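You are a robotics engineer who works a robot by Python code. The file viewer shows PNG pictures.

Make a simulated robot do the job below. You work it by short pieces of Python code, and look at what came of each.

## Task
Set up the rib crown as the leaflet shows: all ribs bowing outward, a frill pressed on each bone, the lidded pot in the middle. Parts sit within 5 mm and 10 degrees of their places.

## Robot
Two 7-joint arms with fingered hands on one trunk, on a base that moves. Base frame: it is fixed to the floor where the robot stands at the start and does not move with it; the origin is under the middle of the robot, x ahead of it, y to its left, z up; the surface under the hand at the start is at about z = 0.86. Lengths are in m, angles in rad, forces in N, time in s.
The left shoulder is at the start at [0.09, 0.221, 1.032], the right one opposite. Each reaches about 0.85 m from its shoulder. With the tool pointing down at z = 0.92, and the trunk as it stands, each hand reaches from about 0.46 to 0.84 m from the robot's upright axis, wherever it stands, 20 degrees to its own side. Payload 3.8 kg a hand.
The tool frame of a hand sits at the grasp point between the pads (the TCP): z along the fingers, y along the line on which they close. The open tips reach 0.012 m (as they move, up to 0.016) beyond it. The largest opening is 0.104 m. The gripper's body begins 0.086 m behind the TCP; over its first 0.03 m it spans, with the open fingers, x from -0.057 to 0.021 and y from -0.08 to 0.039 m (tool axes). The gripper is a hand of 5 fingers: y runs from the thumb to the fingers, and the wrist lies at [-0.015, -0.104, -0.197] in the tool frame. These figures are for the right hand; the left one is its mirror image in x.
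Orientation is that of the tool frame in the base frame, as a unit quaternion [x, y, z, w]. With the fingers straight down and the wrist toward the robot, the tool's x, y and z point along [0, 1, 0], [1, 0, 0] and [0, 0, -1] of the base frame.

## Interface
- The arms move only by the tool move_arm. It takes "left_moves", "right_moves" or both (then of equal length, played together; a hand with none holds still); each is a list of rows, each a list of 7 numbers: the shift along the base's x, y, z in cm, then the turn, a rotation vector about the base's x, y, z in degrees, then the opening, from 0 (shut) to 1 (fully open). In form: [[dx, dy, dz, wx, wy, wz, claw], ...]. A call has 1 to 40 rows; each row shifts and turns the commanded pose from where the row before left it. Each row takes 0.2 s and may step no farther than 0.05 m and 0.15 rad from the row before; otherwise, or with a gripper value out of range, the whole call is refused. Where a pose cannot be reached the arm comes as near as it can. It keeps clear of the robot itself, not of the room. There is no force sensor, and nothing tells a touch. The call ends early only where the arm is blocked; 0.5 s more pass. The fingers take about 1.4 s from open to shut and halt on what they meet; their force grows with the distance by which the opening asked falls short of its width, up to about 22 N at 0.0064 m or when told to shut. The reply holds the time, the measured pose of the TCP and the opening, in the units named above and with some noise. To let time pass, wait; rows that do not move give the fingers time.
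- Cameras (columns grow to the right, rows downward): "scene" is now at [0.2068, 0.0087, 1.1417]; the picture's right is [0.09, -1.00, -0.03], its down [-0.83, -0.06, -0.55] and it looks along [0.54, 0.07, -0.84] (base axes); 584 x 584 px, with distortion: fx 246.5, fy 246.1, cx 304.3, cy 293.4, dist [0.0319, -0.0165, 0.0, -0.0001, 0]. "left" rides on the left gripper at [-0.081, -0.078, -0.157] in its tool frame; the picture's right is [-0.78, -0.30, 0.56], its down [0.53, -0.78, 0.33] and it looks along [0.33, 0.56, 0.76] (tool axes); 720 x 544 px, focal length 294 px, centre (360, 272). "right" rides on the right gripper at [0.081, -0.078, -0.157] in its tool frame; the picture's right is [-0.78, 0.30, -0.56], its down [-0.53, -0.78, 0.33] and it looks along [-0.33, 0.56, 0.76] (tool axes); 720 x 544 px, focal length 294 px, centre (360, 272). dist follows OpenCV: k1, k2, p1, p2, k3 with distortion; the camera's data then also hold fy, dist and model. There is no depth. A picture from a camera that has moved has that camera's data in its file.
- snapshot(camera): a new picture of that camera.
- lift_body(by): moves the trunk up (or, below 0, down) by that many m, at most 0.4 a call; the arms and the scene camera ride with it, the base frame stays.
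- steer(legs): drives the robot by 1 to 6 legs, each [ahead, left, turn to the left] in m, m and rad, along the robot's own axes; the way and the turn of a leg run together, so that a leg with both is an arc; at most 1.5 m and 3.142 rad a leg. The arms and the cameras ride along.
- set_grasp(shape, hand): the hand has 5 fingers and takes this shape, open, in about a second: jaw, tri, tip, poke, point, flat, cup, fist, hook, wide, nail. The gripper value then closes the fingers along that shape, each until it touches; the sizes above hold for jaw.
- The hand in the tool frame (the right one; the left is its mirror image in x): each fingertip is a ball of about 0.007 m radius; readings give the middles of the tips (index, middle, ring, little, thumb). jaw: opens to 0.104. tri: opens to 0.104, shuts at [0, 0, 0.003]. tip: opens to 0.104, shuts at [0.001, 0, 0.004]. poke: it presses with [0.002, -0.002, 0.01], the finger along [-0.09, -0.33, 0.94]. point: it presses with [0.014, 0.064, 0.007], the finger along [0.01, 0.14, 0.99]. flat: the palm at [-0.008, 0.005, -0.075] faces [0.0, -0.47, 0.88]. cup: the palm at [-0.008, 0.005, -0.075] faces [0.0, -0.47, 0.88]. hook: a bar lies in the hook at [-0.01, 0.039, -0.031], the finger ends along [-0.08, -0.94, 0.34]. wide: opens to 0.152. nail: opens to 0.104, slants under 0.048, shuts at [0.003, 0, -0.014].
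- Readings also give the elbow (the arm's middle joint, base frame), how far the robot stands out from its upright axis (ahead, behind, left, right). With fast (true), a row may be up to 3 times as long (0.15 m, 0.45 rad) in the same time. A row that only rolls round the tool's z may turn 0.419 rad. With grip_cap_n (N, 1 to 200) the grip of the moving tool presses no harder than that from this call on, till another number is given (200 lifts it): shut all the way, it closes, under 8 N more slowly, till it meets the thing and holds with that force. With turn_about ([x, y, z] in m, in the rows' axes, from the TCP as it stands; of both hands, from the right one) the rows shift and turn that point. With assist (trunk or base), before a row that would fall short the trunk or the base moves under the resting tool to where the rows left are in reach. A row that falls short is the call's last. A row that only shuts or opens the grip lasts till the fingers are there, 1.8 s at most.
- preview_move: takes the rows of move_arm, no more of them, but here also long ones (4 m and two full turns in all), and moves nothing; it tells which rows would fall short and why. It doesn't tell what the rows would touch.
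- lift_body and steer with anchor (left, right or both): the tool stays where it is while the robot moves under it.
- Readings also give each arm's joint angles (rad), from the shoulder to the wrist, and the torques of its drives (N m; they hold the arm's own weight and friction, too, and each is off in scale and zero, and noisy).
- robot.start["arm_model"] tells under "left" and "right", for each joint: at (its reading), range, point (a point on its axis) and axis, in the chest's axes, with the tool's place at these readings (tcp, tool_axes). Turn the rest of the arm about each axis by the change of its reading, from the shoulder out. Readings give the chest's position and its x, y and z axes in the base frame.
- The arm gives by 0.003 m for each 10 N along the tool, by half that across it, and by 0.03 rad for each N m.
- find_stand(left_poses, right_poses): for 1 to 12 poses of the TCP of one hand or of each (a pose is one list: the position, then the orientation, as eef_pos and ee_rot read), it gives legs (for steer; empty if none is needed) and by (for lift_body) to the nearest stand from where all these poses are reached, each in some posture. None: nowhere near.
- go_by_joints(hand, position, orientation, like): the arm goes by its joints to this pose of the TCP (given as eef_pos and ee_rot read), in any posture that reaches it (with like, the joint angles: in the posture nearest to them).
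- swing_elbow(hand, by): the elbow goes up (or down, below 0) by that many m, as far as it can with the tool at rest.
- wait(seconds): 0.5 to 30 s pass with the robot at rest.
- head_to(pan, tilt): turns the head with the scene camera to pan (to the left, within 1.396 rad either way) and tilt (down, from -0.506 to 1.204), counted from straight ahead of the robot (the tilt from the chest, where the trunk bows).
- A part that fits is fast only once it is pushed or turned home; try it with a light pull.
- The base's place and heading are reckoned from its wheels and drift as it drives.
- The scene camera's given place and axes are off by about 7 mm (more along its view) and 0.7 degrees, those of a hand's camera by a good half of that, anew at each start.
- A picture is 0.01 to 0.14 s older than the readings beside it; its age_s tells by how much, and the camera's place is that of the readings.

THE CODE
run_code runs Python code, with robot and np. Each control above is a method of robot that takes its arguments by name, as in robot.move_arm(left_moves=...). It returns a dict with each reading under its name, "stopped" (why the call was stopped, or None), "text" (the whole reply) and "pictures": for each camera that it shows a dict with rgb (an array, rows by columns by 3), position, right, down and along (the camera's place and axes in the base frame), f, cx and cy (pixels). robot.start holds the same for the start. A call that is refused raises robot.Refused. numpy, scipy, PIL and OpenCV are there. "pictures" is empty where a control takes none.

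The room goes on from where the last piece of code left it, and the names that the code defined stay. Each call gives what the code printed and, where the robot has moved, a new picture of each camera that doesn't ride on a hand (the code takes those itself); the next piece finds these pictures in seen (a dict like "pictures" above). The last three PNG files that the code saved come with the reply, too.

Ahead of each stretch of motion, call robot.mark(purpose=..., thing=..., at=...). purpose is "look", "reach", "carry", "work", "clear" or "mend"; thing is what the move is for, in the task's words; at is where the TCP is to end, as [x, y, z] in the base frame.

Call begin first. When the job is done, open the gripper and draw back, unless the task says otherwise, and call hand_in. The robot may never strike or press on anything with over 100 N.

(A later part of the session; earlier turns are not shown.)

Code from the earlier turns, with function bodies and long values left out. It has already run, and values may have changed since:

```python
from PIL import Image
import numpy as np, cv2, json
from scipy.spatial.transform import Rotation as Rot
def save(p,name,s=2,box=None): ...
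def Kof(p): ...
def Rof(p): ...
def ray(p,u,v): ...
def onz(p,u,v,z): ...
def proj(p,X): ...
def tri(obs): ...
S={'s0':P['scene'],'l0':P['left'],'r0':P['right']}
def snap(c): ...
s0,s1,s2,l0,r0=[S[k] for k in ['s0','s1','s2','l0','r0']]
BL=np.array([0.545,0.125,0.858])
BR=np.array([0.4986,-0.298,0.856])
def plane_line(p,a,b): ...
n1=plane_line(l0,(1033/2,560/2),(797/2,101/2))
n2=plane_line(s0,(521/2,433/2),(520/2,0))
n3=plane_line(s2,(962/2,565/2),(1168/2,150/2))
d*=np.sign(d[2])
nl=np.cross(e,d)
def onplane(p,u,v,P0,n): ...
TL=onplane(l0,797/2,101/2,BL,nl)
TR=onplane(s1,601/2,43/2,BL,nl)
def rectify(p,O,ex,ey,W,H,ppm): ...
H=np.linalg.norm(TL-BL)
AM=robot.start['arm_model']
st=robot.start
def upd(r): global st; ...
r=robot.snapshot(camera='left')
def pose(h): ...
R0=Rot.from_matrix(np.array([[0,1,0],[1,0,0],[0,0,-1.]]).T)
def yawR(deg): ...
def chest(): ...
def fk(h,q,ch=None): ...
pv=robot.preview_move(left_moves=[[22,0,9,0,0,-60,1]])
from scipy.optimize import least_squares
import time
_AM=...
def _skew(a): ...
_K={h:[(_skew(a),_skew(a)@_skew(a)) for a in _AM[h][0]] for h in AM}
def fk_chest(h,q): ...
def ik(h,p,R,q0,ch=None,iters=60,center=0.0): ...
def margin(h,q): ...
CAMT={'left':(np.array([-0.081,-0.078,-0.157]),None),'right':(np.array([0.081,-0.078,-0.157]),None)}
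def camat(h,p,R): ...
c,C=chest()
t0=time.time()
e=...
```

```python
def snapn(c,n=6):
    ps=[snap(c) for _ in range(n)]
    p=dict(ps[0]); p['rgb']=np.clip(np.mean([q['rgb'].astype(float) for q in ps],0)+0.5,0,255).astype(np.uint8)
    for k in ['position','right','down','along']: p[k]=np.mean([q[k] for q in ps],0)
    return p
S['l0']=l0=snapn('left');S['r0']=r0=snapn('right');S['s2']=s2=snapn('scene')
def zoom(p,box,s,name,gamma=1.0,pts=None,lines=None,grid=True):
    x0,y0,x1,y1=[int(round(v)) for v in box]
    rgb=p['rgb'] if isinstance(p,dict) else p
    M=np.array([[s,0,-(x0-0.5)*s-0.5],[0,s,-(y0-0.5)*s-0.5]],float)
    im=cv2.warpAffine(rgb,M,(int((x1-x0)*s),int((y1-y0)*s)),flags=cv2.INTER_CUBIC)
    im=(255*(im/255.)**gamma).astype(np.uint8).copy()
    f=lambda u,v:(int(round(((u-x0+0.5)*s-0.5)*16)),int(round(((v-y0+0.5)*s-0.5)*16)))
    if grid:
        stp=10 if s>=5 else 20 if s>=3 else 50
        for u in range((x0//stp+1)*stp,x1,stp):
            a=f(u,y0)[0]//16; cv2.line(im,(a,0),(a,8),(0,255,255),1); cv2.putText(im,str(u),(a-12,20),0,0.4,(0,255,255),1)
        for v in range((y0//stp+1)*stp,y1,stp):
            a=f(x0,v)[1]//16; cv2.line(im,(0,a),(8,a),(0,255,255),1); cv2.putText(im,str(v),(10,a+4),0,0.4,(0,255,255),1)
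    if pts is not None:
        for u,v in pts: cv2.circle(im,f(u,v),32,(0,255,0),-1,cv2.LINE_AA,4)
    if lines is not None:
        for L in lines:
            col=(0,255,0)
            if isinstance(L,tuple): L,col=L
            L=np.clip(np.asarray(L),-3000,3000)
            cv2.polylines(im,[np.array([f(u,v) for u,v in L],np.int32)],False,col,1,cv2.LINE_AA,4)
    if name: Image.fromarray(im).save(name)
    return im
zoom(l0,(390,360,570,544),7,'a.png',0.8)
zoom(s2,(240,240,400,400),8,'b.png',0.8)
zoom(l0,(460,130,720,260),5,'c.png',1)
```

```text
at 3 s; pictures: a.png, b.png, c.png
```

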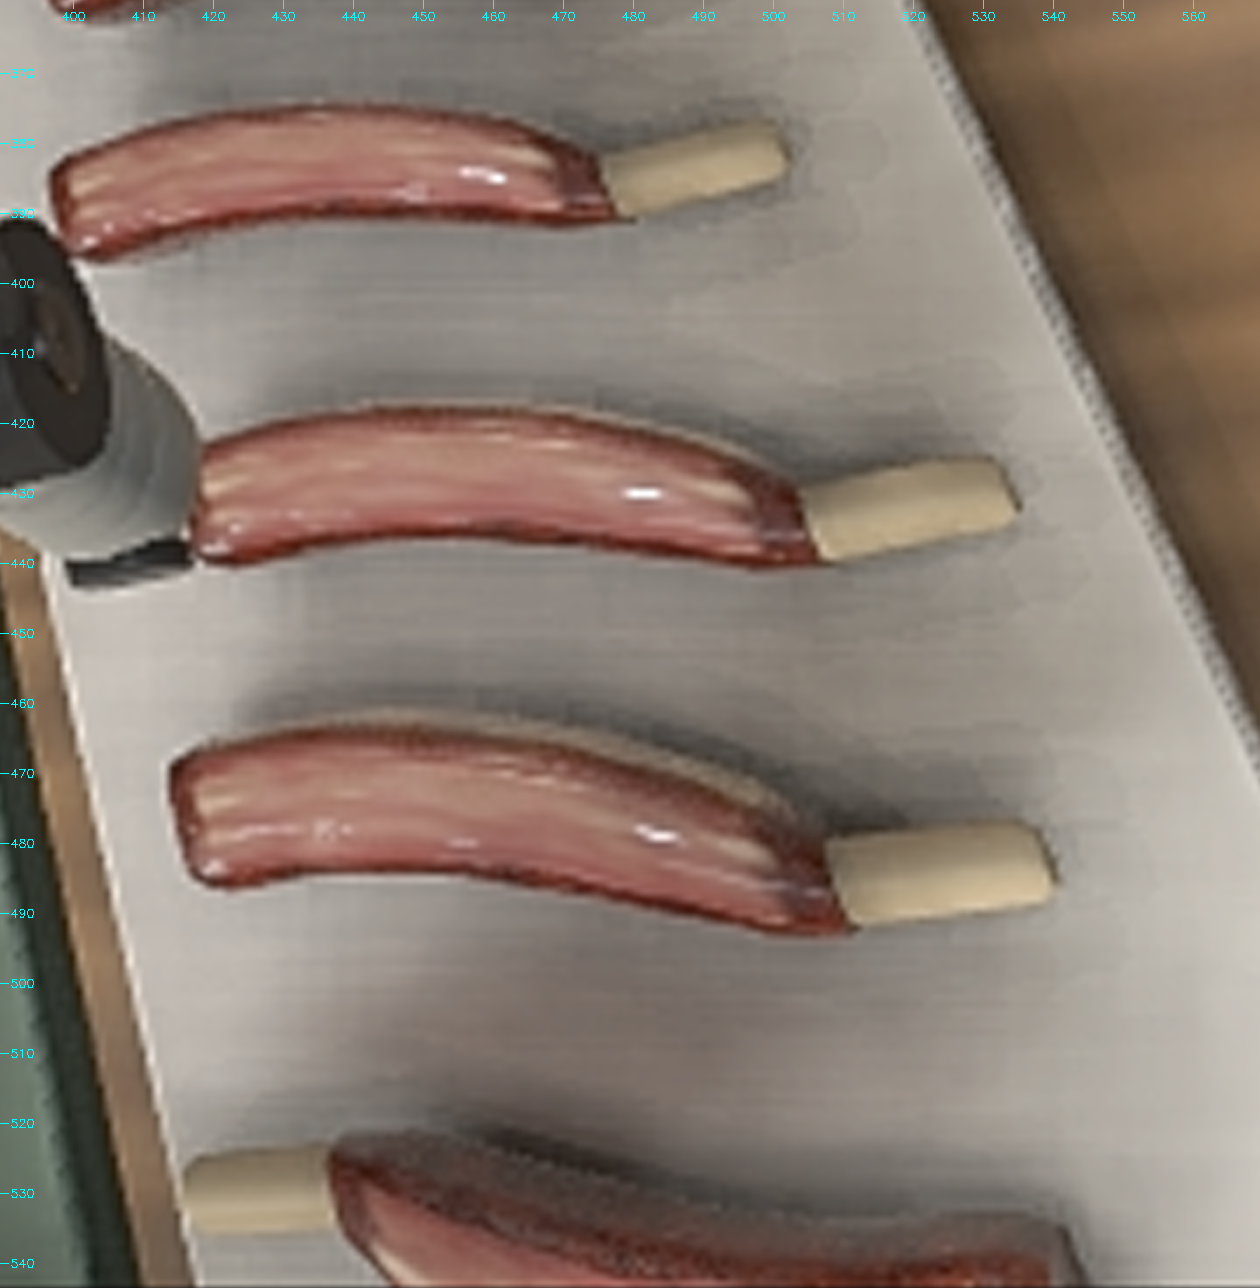

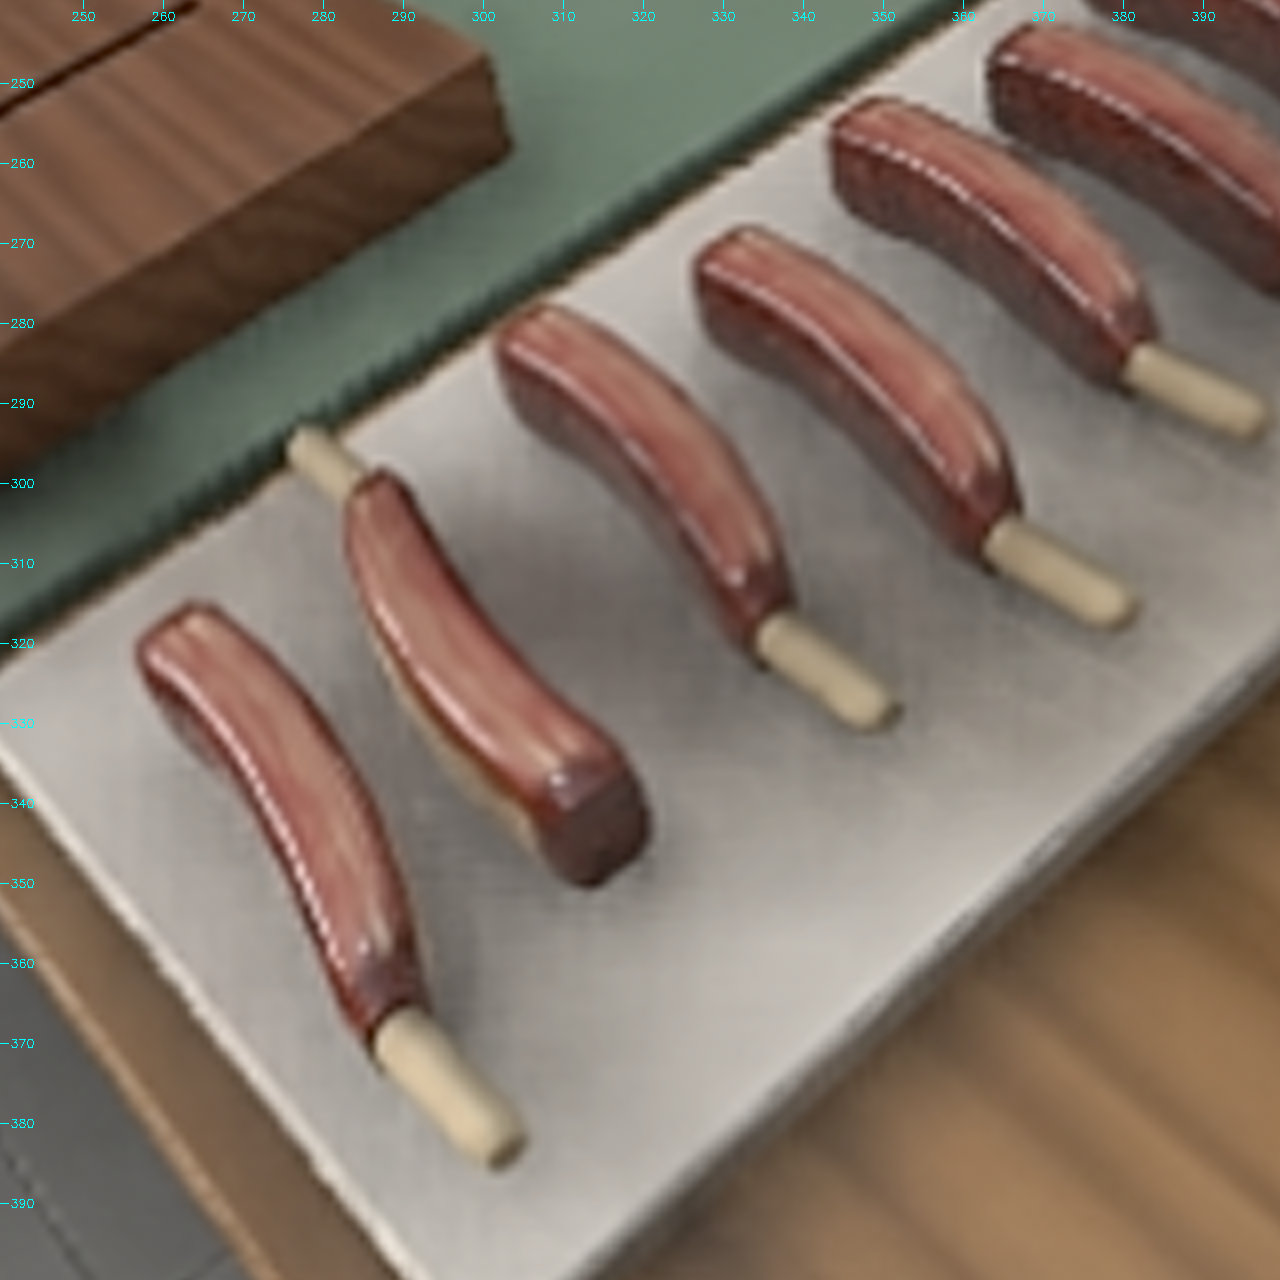

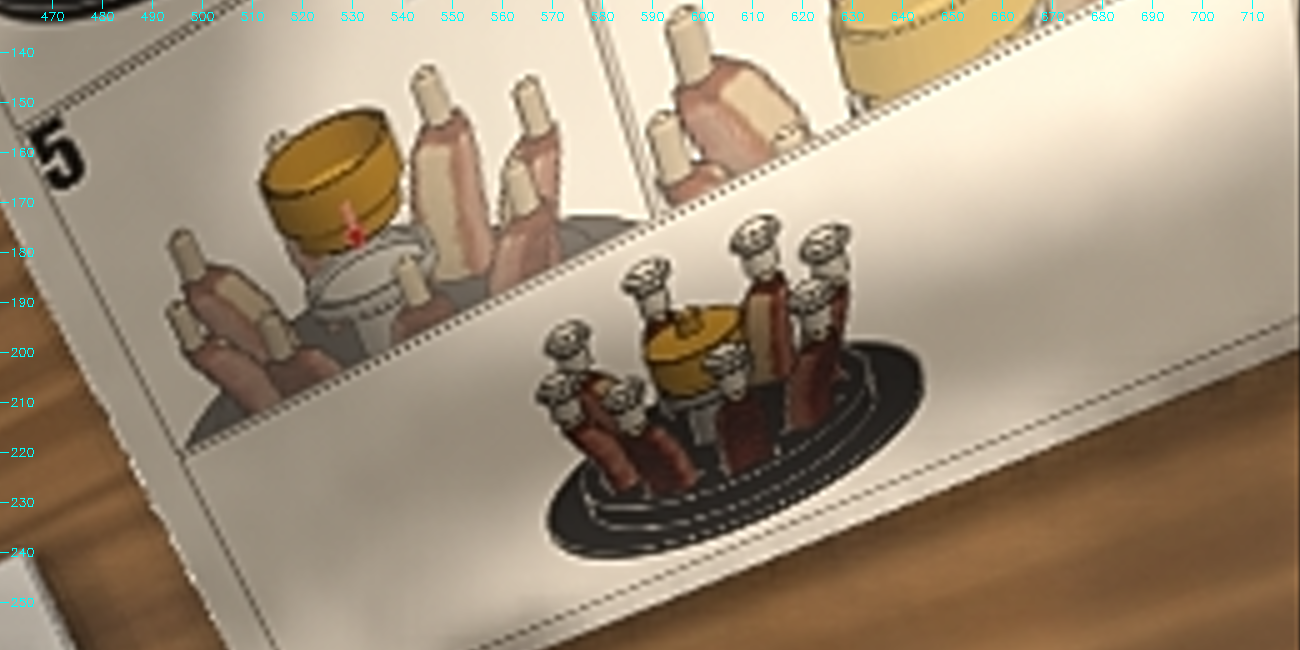

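```python
def topview(p,x0,x1,y0,y1,z,ppm,name=None,gamma=1.0,step=0.02,lines=None):
    im=rectify(p,np.array([x1,y1,z]),np.array([0,-1.,0]),np.array([-1.,0,0]),y1-y0,x1-x0,ppm)
    im=(255*(im/255.)**gamma).astype(np.uint8).copy()
    for y in np.arange(np.ceil(y0/step),np.floor(y1/step)+1)*step:
        a=int((y1-y)*ppm); cv2.line(im,(a,0),(a,10),(0,255,255),1); cv2.putText(im,'%.2f'%y,(a-16,22),0,0.4,(0,255,255),1)
        for x in np.arange(np.ceil(x0/step),np.floor(x1/step)+1)*step:
            cv2.circle(im,(a,int((x1-x)*ppm)),1,(0,255,255),-1)
    for x in np.arange(np.ceil(x0/step),np.floor(x1/step)+1)*step:
        a=int((x1-x)*ppm); cv2.line(im,(0,a),(10,a),(0,255,255),1); cv2.putText(im,'%.2f'%x,(12,a+4),0,0.4,(0,255,255),1)
    if lines:
        for L in lines:
            cv2.polylines(im,[np.array([[(y1-q[1])*ppm*16,(x1-q[0])*ppm*16] for q in L],np.int32)],False,(0,255,0),1,cv2.LINE_AA,4)
    if name: Image.fromarray(im).save(name)
    return im
topview(l0,0.30,0.50,0.16,0.38,0.876,5000,'a.png')
zoom(s0,(330,235,555,425),6,'b.png',0.45)
zoom(r0,(0,360,230,544),6,'c.png',0.5)
```

```text
at 3 s; pictures: a.png, b.png, c.png
```

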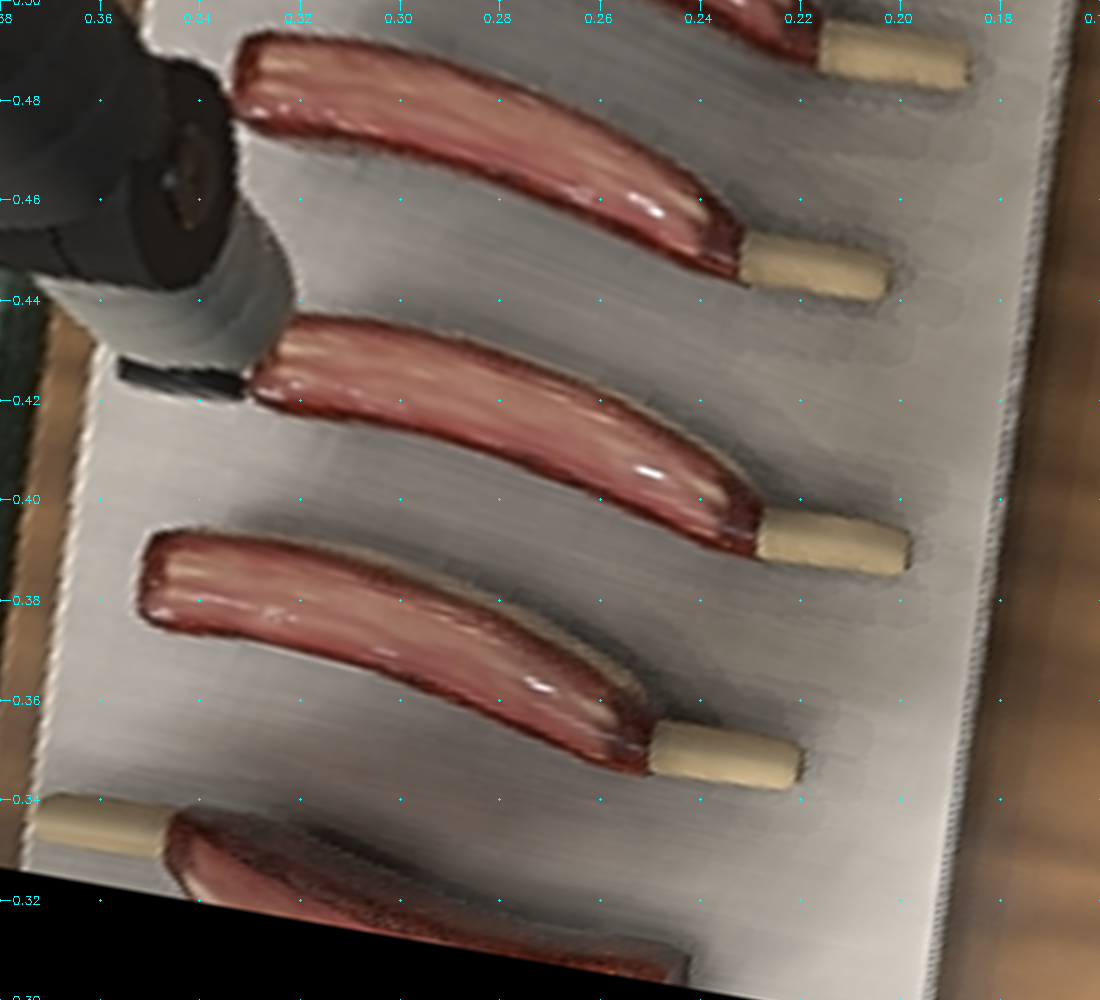

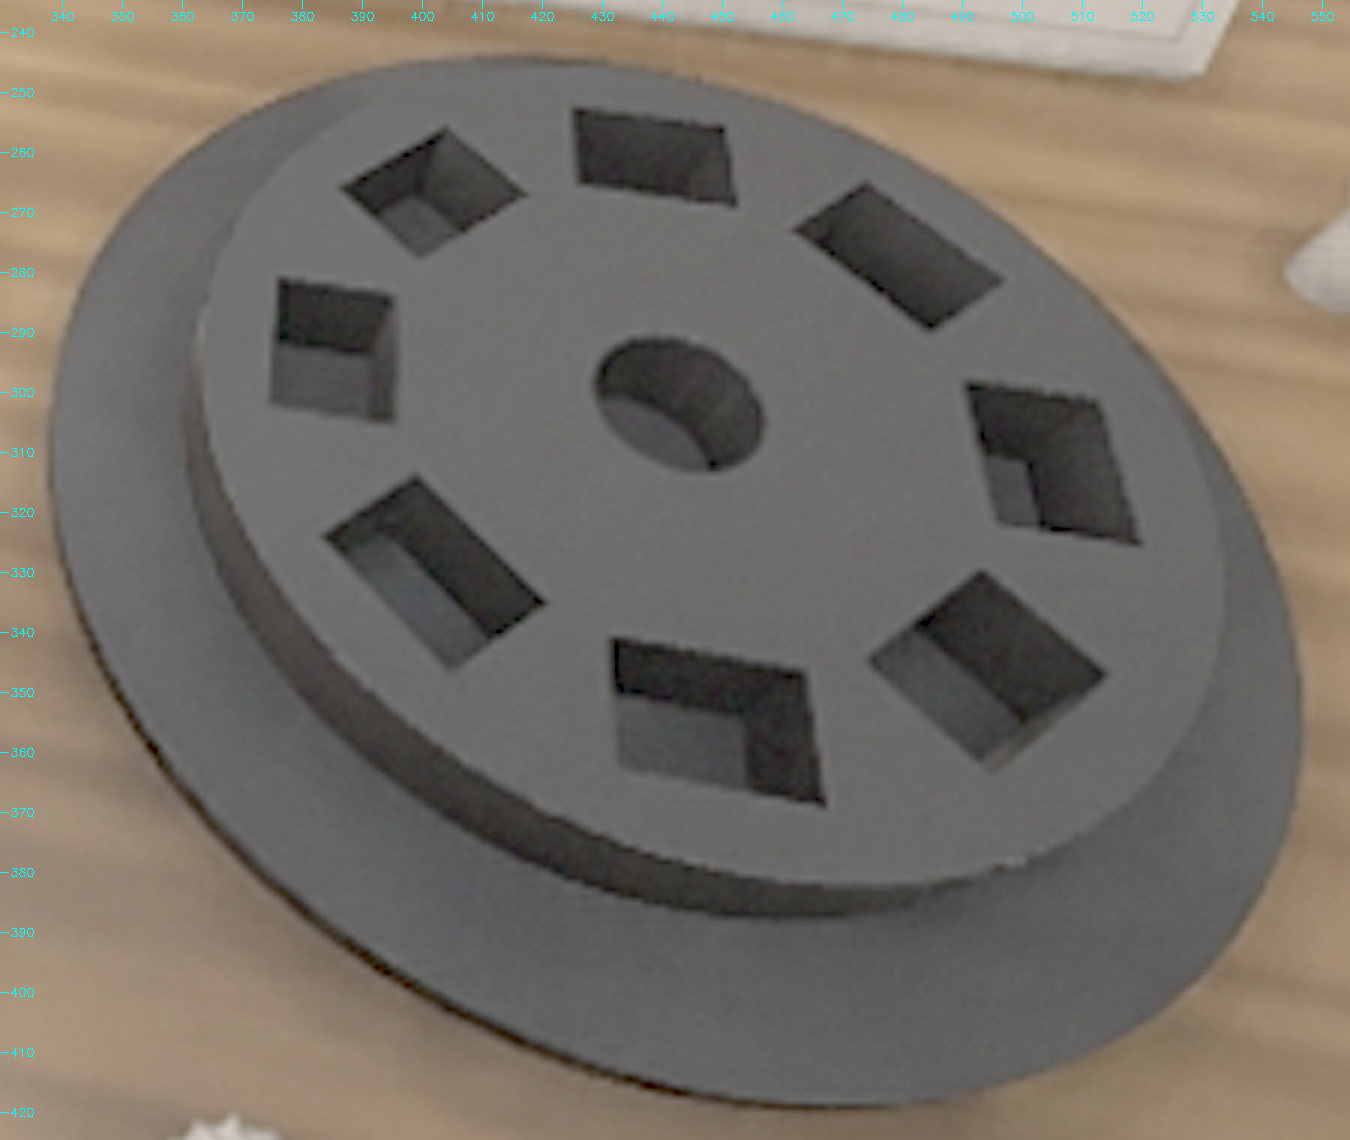

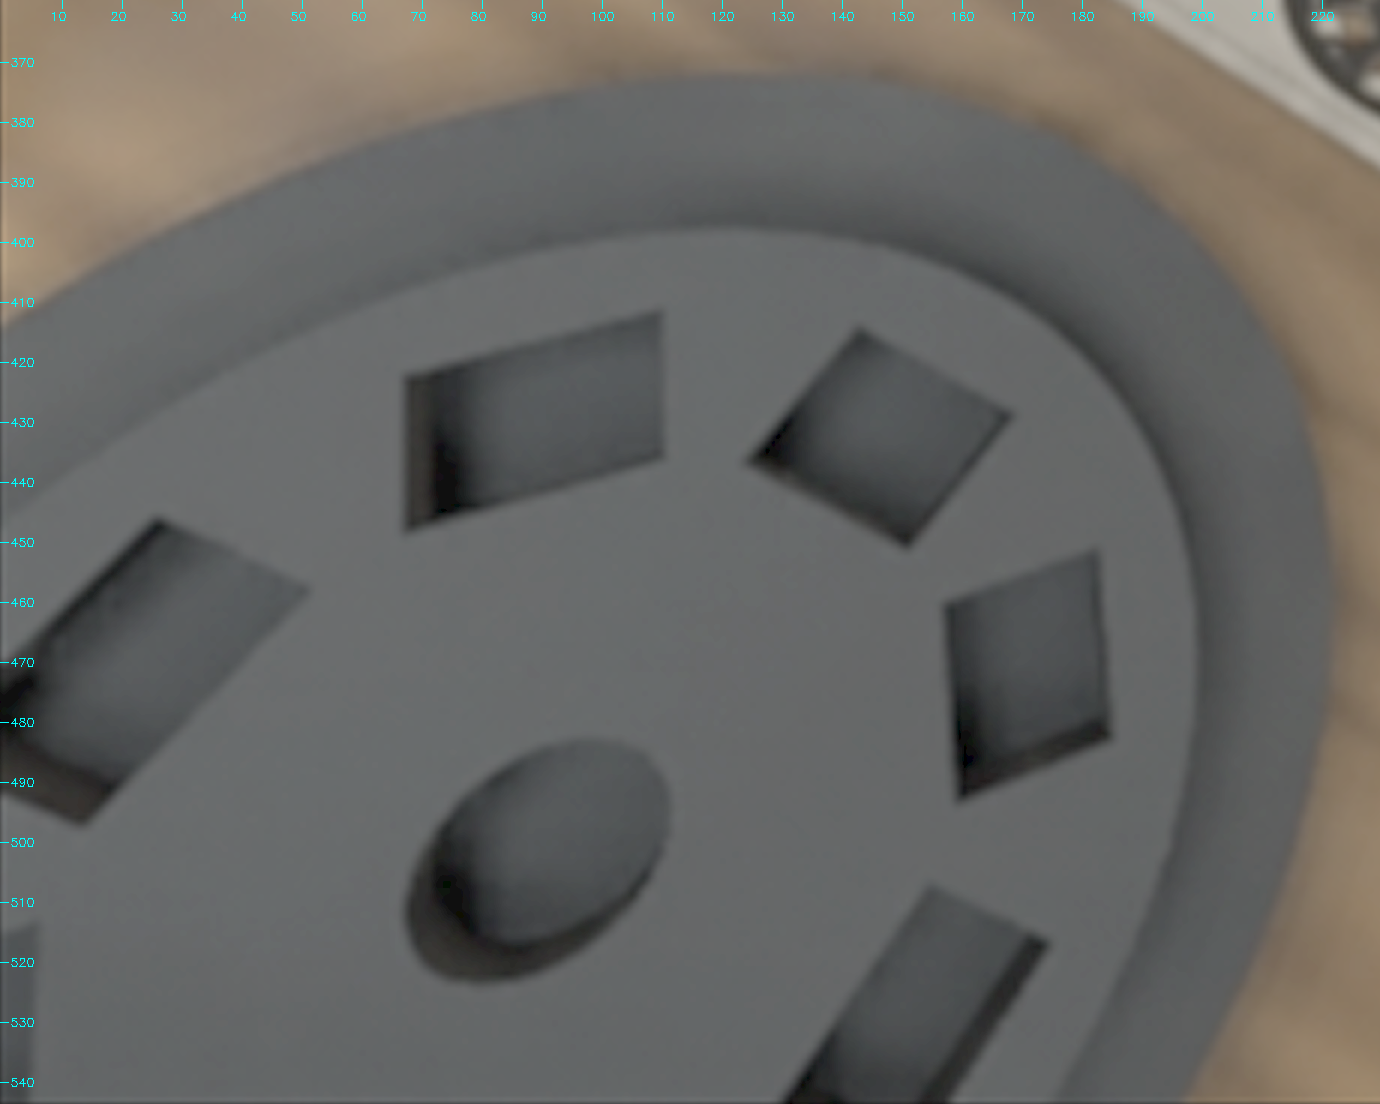

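```python
def unz(box,s,x,y): return (box[0]-0.5+(x+0.5)/s, box[1]-0.5+(y+0.5)/s)
b0=(330,235); 
# socket k: angle = th0+45k (ccw from +x). corners: (outer-left(ccw), outer-cw, inner-cw, inner-ccw)
c_s0={0:[(339,188),(447,126),(528,194),(421,260)],
 -1:[(572,107),(725,126),(739,208),(579,183)],
 -2:[(866,181),(1005,279),(932,332),(792,229)],
 -3:[(1100,401),(1142,546),(997,523),(963,380)],
 -4:[(1108,674),(992,775),(866,660),(983,568)],
 -5:[(828,807),(617,767),(610,636),(806,671)],
 -6:[(452,671),(322,537),(416,475),(548,603)],
 -7:[(270,404),(277,277),(395,295),(397,425)]}
b1=(0,360)
c_r0={-1:[(404,376),(663,308),(666,459),(404,534)],-2:[(860,326),(1015,415),(908,550),(745,462)],-3:[(1100,548),(1112,740),(957,803),(944,603)],0:[None,(158,516),(311,590),(83,828)],-4:[(1051,941),None,None,(931,883)]}
def sock_corners(B,k,dz=0):
    cx,cy,z,th,Rs,a,b=B[:7]; t=th+k*np.pi/4; er=np.array([np.cos(t),np.sin(t),0]); et=np.array([-np.sin(t),np.cos(t),0]); c=np.array([cx,cy,z+dz])+Rs*er
    return np.array([c+er*a/2+et*b/2,c+er*a/2-et*b/2,c-er*a/2-et*b/2,c-er*a/2+et*b/2])
def res(B,which):
    out=[]
    for p,cs,bx in which:
        for k,L in cs.items():
            uv=proj(p,sock_corners(B,k))
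            for j,q in enumerate(L):
                if q: out+=list(uv[j]-unz(bx,6,*q))
    return np.array(out)
B0=[0.37,-0.13,0.886,0.4,0.07,0.022,0.032]
for w in ([(s0,c_s0,b0)],[(r0,c_r0,b1)]):
    f=least_squares(lambda x:res([x[0],x[1],0.886,*x[2:]],w),np.delete(B0,2)); print(f.x.round(4),np.degrees(f.x[2]),np.sqrt((f.fun**2).mean()))
f=least_squares(res,B0,args=([(s0,c_s0,b0),(r0,c_r0,b1)],)); print(f.x.round(4),np.degrees(f.x[3]),np.sqrt((f.fun**2).mean()))
B=f.x
# depth of socket -5
for dz in [-0.014,-0.016,-0.018,-0.02]:
    print(dz,proj(s0,sock_corners(B,-5,dz))[3]-proj(s0,sock_corners(B,-5))[3], np.array(unz(b0,6,745,713))-unz(b0,6,806,671))
topview(s0,0.15,0.55,-0.32,0.2,0.86,2500,'a.png',0.7)
zoom(s0,(225,205,335,305),10,'b.png',0.8)
```

```text
[ 0.3732 -0.1336  0.6666  0.0657  0.0241  0.0324] 38.191204078534774 0.3015135377167391
[ 0.3705 -0.133   1.4342  0.0649  0.0237  0.032 ] 82.17467878240947 0.22209662523087872
[ 0.3721 -0.1256  0.8907  1.0646  0.0608  0.0226  0.0325] 60.99811476377476 17.412331793225707
-0.014 [-6.96721134  5.06475734] [-10.16666667   7.        ]
-0.016 [-7.91394377  5.75309969] [-10.16666667   7.        ]
-0.018 [-8.8491865   6.43312569] [-10.16666667   7.        ]
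-0.02 [-9.77314558  7.10498637] [-10.16666667   7.        ]
at 3 s; pictures: a.png, b.png
```

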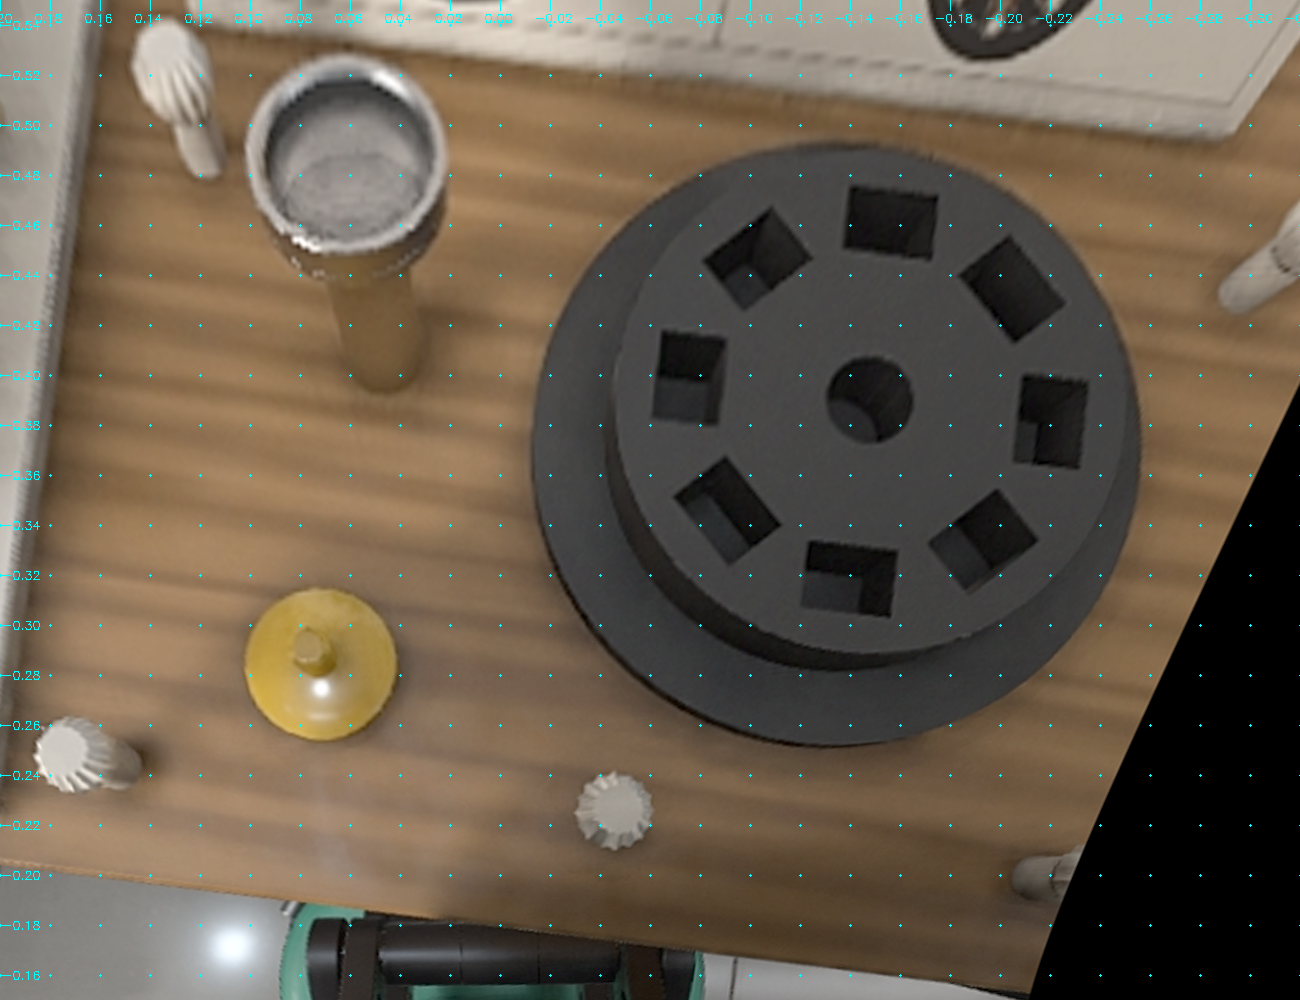

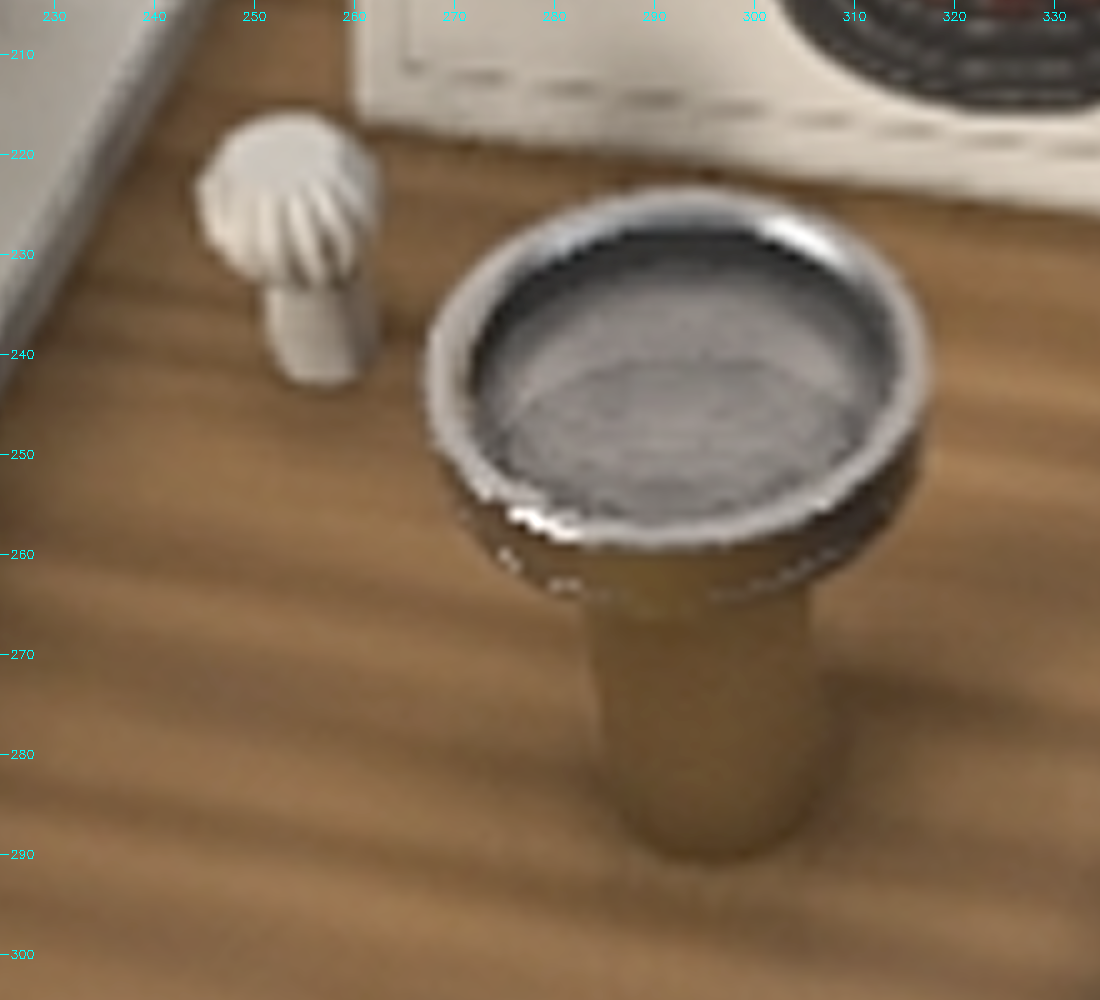

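```python
c_r0={k+1:v for k,v in c_r0.items()}
f=least_squares(res,B0,args=([(s0,c_s0,b0),(r0,c_r0,b1)],)); print(f.x.round(4),np.degrees(f.x[3]),np.sqrt((f.fun**2).mean()))
B=f.x
c,C=chest()
def sweep(h,p,ch,yaws=np.arange(-180,181,15),Rf=yawR):
    q0,e=ik(h,p,Rf(0),st[h+'_joint angles'],ch=ch,center=0.15)
    out={}
    for sg in (1,-1):
        q=q0
        for y in [y for y in sorted(yaws,key=abs) if y*sg>=0]:
            q,e=ik(h,p,Rf(y),q,ch=ch,center=0.15,iters=30)
            if e>0.002: break
            out[int(y)]=round(float(margin(h,q)),2)
    return (min(out),max(out),out.get(0)) if out else None
for bx in [0,-0.1,-0.2]:
  for dz in [0,0.1,0.2,0.3]:
    ch=(c+[bx,0,dz],C)
    print(bx,dz,'R',[sweep('right',p,ch) for p in ([0.28,-0.13,0.99],[0.46,-0.13,1.02],[0.36,0.03,1.08],[0.2,-0.21,0.89])],'L',[sweep('left',p,ch,np.arange(-60,61,15)) for p in ([0.26,0.29,0.88],[0.62,0.24,0.88],[0.24,0.15,0.89])])
```

```text
[ 0.3713 -0.1326  0.8885  0.6561  0.0647  0.0237  0.0318] 37.59333703861512 0.6337339599710811
0 0 R [None, (-180, 45, 0.3), (-75, 75, 0.28), None] L [None, (-60, 60, 0.64), None]
0 0.1 R [None, (-180, 45, 0.14), (-180, 75, 0.27), None] L [None, (-60, 60, 0.7), None]
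0 0.2 R [None, (-180, 45, 0.09), (-180, 75, 0.15), None] L [None, (-60, 60, 0.81), None]
0 0.3 R [None, (-180, 45, 0.18), (-180, 75, 0.16), None] L [(-60, 60, 0.09), (-60, 60, 1.03), (-60, 60, 0.02)]
-0.1 0 R [(-180, 60, 0.01), (-120, 30, 0.46), (-90, 60, 0.35), None] L [None, (-60, 60, 0.72), None]
-0.1 0.1 R [None, (-180, 45, 0.5), (-180, 60, 0.44), None] L [None, (-60, 60, 0.89), None]
-0.1 0.2 R [None, (-180, 45, 0.46), (-180, 60, 0.4), None] L [None, (-60, 60, 1.04), None]
-0.1 0.3 R [None, (-180, 45, 0.4), (-180, 60, 0.41), None] L [(-60, 60, 0.24), (-30, 60, 0.86), (-60, 60, 0.14)]
-0.2 0 R [(-180, 45, 0.31), (-90, 30, 0.57), (-75, 45, 0.42), None] L [(-60, 60, 0.12), None, (-60, 60, 0.03)]
-0.2 0.1 R [(-180, 45, 0.18), (-105, 30, 0.68), (-90, 45, 0.51), None] L [(-60, 60, 0.12), None, (-60, 60, 0.02)]
-0.2 0.2 R [(-180, 45, 0.18), (-105, 30, 0.72), (-105, 45, 0.59), (-180, 45, 0.0)] L [(-60, 60, 0.25), None, (-60, 60, 0.14)]
-0.2 0.3 R [(-180, 45, 0.21), (-90, 30, 0.56), (-120, 45, 0.64), None] L [(-60, 60, 0.48), None, (-60, 60, 0.37)]
at 3 s; pictures: none, as the robot has not moved
```

```python
X1,e1=tri([(s0,678/2,168/2),(l0,1134/2,188/2),(r0,281/2,342/2),(s1,124/2,232/2)]);print(X1,e1)
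X2,e2=tri([(s0,833/2,175/2),(r0,450/2,484/2),(s1,320/2,236/2)]);print(X2,e2)
e=(BR-BL)/np.linalg.norm(BR-BL); d=(X1+X2)/2-BL; d-=e*(d@e); d/=np.linalg.norm(d); print('up',d,np.degrees(np.arccos(d[2])))
nl=np.cross(e,d)
TL=onplane(l0,797/2,101/2,BL,nl); TR=onplane(s1,601/2,43/2,BL,nl); print(TL,TR,np.linalg.norm(TL-BL))
Hl=np.linalg.norm(TL-BL);Wl=np.linalg.norm(BR-BL)
G=np.array([[x,y,0.88] for x in np.arange(0.58,0.86,0.04) for y in np.arange(-0.34,0.16,0.04)])
def vis(cam):
    o=cam['position']; D=G-o; t=((BL-o)@nl)/(D@nl); Hh=o+D*t[:,None]-BL
    occ=(t>0)&(t<1)&(Hh@e>0)&(Hh@e<Wl)&(Hh@d>0)&(Hh@d<Hl)
    cc=D@Rof(cam); u=360+294*cc[:,0]/cc[:,2]; v=272+294*cc[:,1]/cc[:,2]
    ok=(cc[:,2]>0)&(u>370)&(u<720)&(v>0)&(v<544)|((cc[:,2]>0)&(u>0)&(u<720)&(v>0)&(v<210))
    return (ok&~occ).mean()
outs=[]
for x in [0.68,0.72,0.76,0.8]:
 for y in [0.22,0.28]:
  for z in [1.0,1.06,1.12]:
   for yaw in [-30,-50,-70]:
    for roll in [0,-20,-40]:
     for pit in [0,-20]:
      R=Rot.from_euler('x',roll,degrees=True)*Rot.from_euler('y',pit,degrees=True)*yawR(yaw)
      v=vis(camat('left',np.array([x,y,z]),R))
      if v>0.7:
        q,er=ik('left',[x,y,z],R,st['left_joint angles'],iters=25)
        if er<0.001: outs.append((round(v,2),x,y,z,yaw,roll,pit,round(q[3],2),round(margin('left',q),2)))
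outs.sort(reverse=True)
for o in outs[:25]: print(o)
```

```text
[0.62826715 0.00235027 1.01263613] [array([1.3, 0.9]), array([-4.2, -0.3]), array([-5.3, -0.1]), array([ 3.3, -0.5])]
[ 0.61436355 -0.09648736  1.01284257] [array([1.1, 1.2]), array([-1.2, -1.5]), array([-0.1, -0.6])]
up [ 0.51628464 -0.06067172  0.85426525] 31.321342745062374
[0.69994057 0.10178648 1.11524447] [ 0.65460243 -0.31689592  1.11422616] 0.3011978833362049
(np.float64(0.79), 0.76, 0.22, 1.0, -70, -40, -20, np.float64(0.52), np.float64(0.48))
(np.float64(0.78), 0.76, 0.22, 1.0, -30, -40, 0, np.float64(0.45), np.float64(0.41))
(np.float64(0.76), 0.72, 0.28, 1.0, -70, -40, -20, np.float64(0.74), np.float64(0.66))
(np.float64(0.72), 0.76, 0.22, 1.0, -70, -20, -20, np.float64(0.58), np.float64(0.54))
(np.float64(0.72), 0.72, 0.28, 1.0, -30, -40, 0, np.float64(0.73), np.float64(0.65))
(np.float64(0.7), 0.76, 0.28, 1.0, -50, -40, -20, np.float64(0.74), np.float64(0.71))
at 3 s; pictures: none, as the robot has not moved
```

```python
print('pig tail',tri([(l0,423/2,447/2),(s0,158/2,47/2)]))
print('pig ear',tri([(l0,241/2,579/2),(s2,574/2,213/2)]))
print('plinth far corner',tri([(l0,590/2,412/2),(s0,345/2,190/2),(s2,838/2,314/2)]))
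print('plinth near corner',tri([(s0,170/2,320/2),(s2,682/2,408/2)]))
print('wood corner',tri([(s0,258/2,155/2),(s2,781/2,287/2)]))
for R,p in [(Rot.from_euler('x',-40,degrees=True)*yawR(-30),[0.76,0.22,1.0]),(Rot.from_euler('x',-20,degrees=True)*Rot.from_euler('y',-20,degrees=True)*yawR(-70),[0.76,0.22,1.0]),(Rot.from_euler('x',-25,degrees=True)*yawR(-30),[0.77,0.2,1.0]),(Rot.from_euler('x',-25,degrees=True)*yawR(-25),[0.76,0.2,1.03])]:
    q,er=ik('left',p,R,st['left_joint angles'],center=0.1); print(er,q.round(2)); print(fk('left',q)[2][3:].round(3)); cam=camat('left',np.array(p),R); print('cam',cam['position'].round(3),vis(cam))
```

```text
pig tail (array([0.84647992, 0.49393049, 1.04456039]), [array([-0.9,  1.6]), array([ 1.9, -0.4])])
pig ear (array([0.91280236, 0.866944  , 1.05140923]), [array([-9.1,  7.8]), array([6.9, 1.7])])
plinth far corner (array([0.91541768, 0.40333492, 0.90717786]), [array([-1.4,  1.8]), array([-0.3, -1.6]), array([1.6, 1.2])])
plinth near corner (array([0.58284857, 0.41294531, 0.92702832]), [array([-0.1, -0.7]), array([-0.2,  0.5])])
wood corner (array([0.92903442, 0.50367622, 0.93650094]), [array([-0.2, -1.2]), array([-0.3,  0.9])])
4.696045721958826e-08 [ 1.79  0.44 -0.64  0.45  1.71 -1.3  -0.44]
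[[0.363 0.329 1.037]
 [0.466 0.364 1.046]
 [0.677 0.397 1.109]
 [0.706 0.356 1.086]]
cam [0.651 0.298 1.138] 0.7788461538461539
1.9441165485304634e-09 [ 1.79  0.47 -0.7   0.58  1.75 -1.34 -1.23]
[[0.36  0.336 1.036]
 [0.464 0.364 1.053]
 [0.672 0.378 1.132]
 [0.698 0.336 1.107]]
cam [0.611 0.302 1.089] 0.7211538461538461
2.8562714242883336e-07 [ 1.92  0.33 -0.77  0.35  1.53 -1.3  -0.46]
[[0.371 0.295 1.071]
 [0.475 0.325 1.083]
 [0.687 0.342 1.151]
 [0.716 0.309 1.118]]
cam [0.661 0.239 1.154] 0.6730769230769231
2.0537535352119117e-09 [ 1.9   0.4  -0.78  0.56  1.48 -1.32 -0.22]
[[0.365 0.317 1.065]
 [0.469 0.338 1.091]
 [0.672 0.336 1.184]
 [0.702 0.304 1.15 ]]
cam [0.654 0.231 1.188] 0.5288461538461539
at 3 s; pictures: none, as the robot has not moved
```

```python
from scipy.spatial.transform import Slerp
OPEN={'left':1.0,'right':1.0}
def dense(h,wps,start=None,blend=0.03):
    # wps: list of (p,R,open); returns dense samples with rounded corners
    p0,Ra=start or pose(h); pts=[(np.array(p0),Ra,OPEN[h])]
    for w in wps:
        pts.append((np.array(w[0],float),w[1] if w[1] is not None else pts[-1][1],w[2] if len(w)>2 and w[2] is not None else pts[-1][2]))
    Ps=[pts[0][0]];Qs=[pts[0][1].as_quat()];Os=[pts[0][2]]
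    for a,b in zip(pts[:-1],pts[1:]):
        L=max(np.linalg.norm(b[0]-a[0]),(b[1]*a[1].inv()).magnitude()*0.3,1e-4); n=max(2,int(L/0.001))
        ts=np.linspace(0,1,n+1)[1:]; rv=(b[1]*a[1].inv()).as_rotvec()
        qq=(Rot.from_rotvec(ts[:,None]*rv)*a[1]).as_quat()
        for t,q in zip(ts,qq):
            Ps.append(a[0]+t*(b[0]-a[0])); Qs.append(q if q@Qs[-1]>0 else -q); Os.append(a[2]+t*(b[2]-a[2]))
    X=np.c_[Ps,Qs,Os]; k=min(int(blend/0.001),len(X)//2-1)
    if k>1 and len(pts)>2:
        Xp=np.vstack([2*X[0]-X[k:0:-1],X,2*X[-1]-X[-2:-k-2:-1]]); w=np.hanning(2*k+3)[1:-1]; w/=w.sum()
        X=np.array([np.convolve(Xp[:,j],w,'valid') for j in range(8)]).T
    return X
def nrows(X,v,w):
    dp=np.linalg.norm(np.diff(X[:,:3],axis=0),axis=1); Rr=Rot.from_quat(X[:,3:7]); dr=(Rr[1:]*Rr[:-1].inv()).magnitude()
    s=np.r_[0,np.cumsum(np.maximum(np.maximum(dp/v,dr/w),1e-9))]; return s
def prof(n):
    v=np.ones(n); 
    if n>=4: v[0]=0.55; v[-1]=0.4; v[-2]=0.8
    return np.r_[0,np.cumsum(v)]
def torows(X,s,n):
    pr=prof(n); t=pr/pr[-1]*s[-1]; Y=np.array([np.interp(t,s,X[:,j]) for j in range(8)]).T; Rr=Rot.from_quat(Y[:,3:7])
    rows=[[*(100*(Y[i+1,:3]-Y[i,:3])),*np.degrees((Rr[i+1]*Rr[i].inv()).as_rotvec()),float(np.clip(Y[i+1,7],0,1))] for i in range(n)]
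    return [[float(x) for x in r] for r in rows],Y
def plan(left=None,right=None,v=0.04,w=0.14,blend=0.03,nmin=1):
    D={h:dense(h,wp,blend=blend) for h,wp in (('left',left),('right',right)) if wp}
    Ss={h:nrows(X,v,w) for h,X in D.items()}; m=max(s[-1] for s in Ss.values()); n=nmin
    while prof(n)[-1]<m: n+=1
    return {h:torows(D[h],Ss[h],n) for h in D}
def brief(r):
    print('t',r.get('t'),'stopped',r['stopped'])
    for h in ('left','right'): print(' ',h,r[h+'_eef_pos'],r[h+'_ee_rot'],'w',r[h+'_grip_width'],'q',r[h+'_joint angles'])
def go(left=None,right=None,v=0.04,w=0.14,blend=0.03,nmin=1,check=True,dry=False,quiet=False,**kw):
    pl=plan(left,right,v,w,blend,nmin); args={h+'_moves':pl[h][0] for h in pl}
    n=len(list(args.values())[0])
    if check or dry:
        t=robot.preview_move(**{k:a[:40] for k,a in args.items()})['text']
        if dry or 'short' in t.split('fingertips')[0] and 'would fall short' in t:
            print('PREVIEW',n,t)
            if not dry: raise RuntimeError('would fall short')
        if dry: return pl
    for i in range(0,n,40):
        r=upd(robot.move_arm(**{k:a[i:i+40] for k,a in args.items()},**kw))
        if r['stopped']: break
    for h in pl:
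        OPEN[h]=pl[h][0][-1][6]; Y=pl[h][1][-1]; p,R=pose(h)
        if not quiet: print(h,'n',n,'err mm',((p-Y[:3])*1000).round(1),'deg',np.degrees((R*Rot.from_quat(Y[3:7]).inv()).as_rotvec()).round(2),'w',st[h+'_grip_width'],'q',st[h+'_joint angles'])
    if r['stopped']: print('STOPPED',r['stopped'],r['text'][:300]); raise RuntimeError('stopped')
    return r
def Rx(a): return Rot.from_euler('x',a,degrees=True)
def Ry(a): return Rot.from_euler('y',a,degrees=True)
def Rz(a): return Rot.from_euler('z',a,degrees=True)
print('post top',tri([(s0,292,241.3),(s1,59.5,309),(s2,540,332.5),(l0,699,341)]))
go(left=[([0.60,0.25,1.06],Rx(-18)*yawR(-15),1)],right=[([0.46,-0.07,1.11],yawR(0),1)],dry=True)
for p in ([0.405,0.047,1.03],[0.405,0.047,0.93],[0.371,-0.133,0.97],[0.371,-0.133,0.935]):
    print(p,[(y,round(ik('right',p,yawR(y),st['right_joint angles'],center=0.1)[1],3),round(margin('right',ik('right',p,yawR(y),st['right_joint angles'],center=0.1)[0]),2)) for y in (-60,-30,0,30)])
```

```text
post top (array([0.40741591, 0.04766723, 0.93974467]), [array([-0.8, -0.1]), array([-0.4, -4.6]), array([-4.9,  3.3]), array([ 2.9, -1. ])])
PREVIEW 6 every row is in reach
left fingertips at the last pose, as now bent (base frame): [[0.654, 0.23, 1.064], [0.659, 0.245, 1.059], [0.664, 0.261, 1.057], [0.665, 0.282, 1.071], [0.542, 0.264, 1.054]]
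right fingertips at the last pose, as now bent (base frame): [[0.518, -0.063, 1.108], [0.519, -0.08, 1.107], [0.519, -0.097, 1.111], [0.517, -0.112, 1.13], [0.401, -0.07, 1.109]]
[0.405, 0.047, 1.03] [(-60, np.float64(0.0), np.float64(0.09)), (-30, np.float64(0.0), np.float64(0.21)), (0, np.float64(0.0), np.float64(0.31)), (30, np.float64(0.0), np.float64(0.43))]
[0.405, 0.047, 0.93] [(-60, np.float64(0.0), np.float64(0.21)), (-30, np.float64(0.0), np.float64(0.3)), (0, np.float64(0.0), np.float64(0.34)), (30, np.float64(0.0), np.float64(0.26))]
[0.371, -0.133, 0.97] [(-60, np.float64(0.0), np.float64(0.11)), (-30, np.float64(0.0), np.float64(0.04)), (0, np.float64(0.012), np.float64(0.0)), (30, np.float64(0.007), np.float64(0.0))]
[0.371, -0.133, 0.935] [(-60, np.float64(0.0), np.float64(0.15)), (-30, np.float64(0.004), np.float64(0.0)), (0, np.float64(0.026), np.float64(0.0)), (30, np.float64(0.02), np.float64(0.0))]
at 3 s; pictures: scene
```

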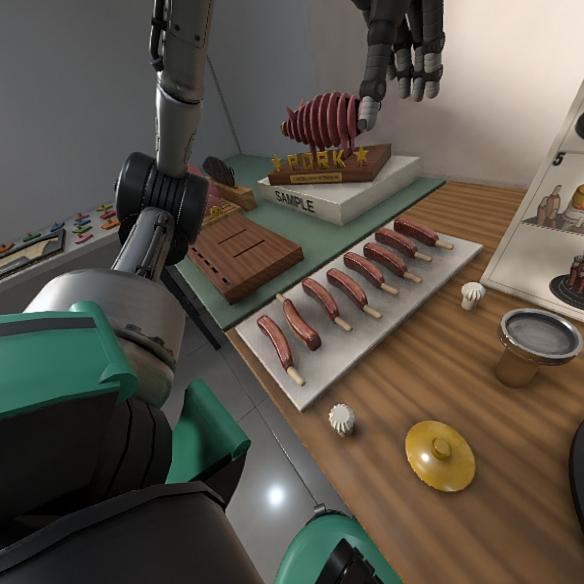

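```python
def shot(c,key,n=4):
    p=snapn(c,n); p['cam']=c; p['st']={k:v for k,v in st.items() if k not in('pictures','text','arm_model')}; S[key]=p; return p
for k,c in (('s0','scene'),('s1','scene'),('s2','scene'),('l0','left'),('r0','right')):
    S[k]['cam']=c; S[k]['st']={a:v for a,v in robot.start.items() if a not in('pictures','text','arm_model')}
robot.mark(purpose='look',thing='pot and frills behind the leaflet',at=[0.76,0.22,1.0])
go(left=[([0.60,0.25,1.06],Rx(-18)*yawR(-15),1)])
shot('left','l1'); shot('scene','s3')
go(left=[([0.76,0.22,1.0],Rx(-40)*yawR(-30),1)])
shot('left','l2'); shot('scene','s4')
save(S['l1'],'a.png',1.5);save(S['l2'],'b.png',2)
```

```text
left n 5 err mm [-0.6  1.7  0. ] deg [-0.15 -0.13  0.13] w 0.1038 q [1.707, 0.986, -0.737, 1.592, 1.52, -1.496, 0.393]
left n 6 err mm [-0.2 -1.5  0. ] deg [ 0.34 -0.12 -0.12] w 0.1038 q [1.787, 0.44, -0.628, 0.475, 1.691, -1.307, -0.426]
at 7 s; pictures: scene, a.png, b.png
```

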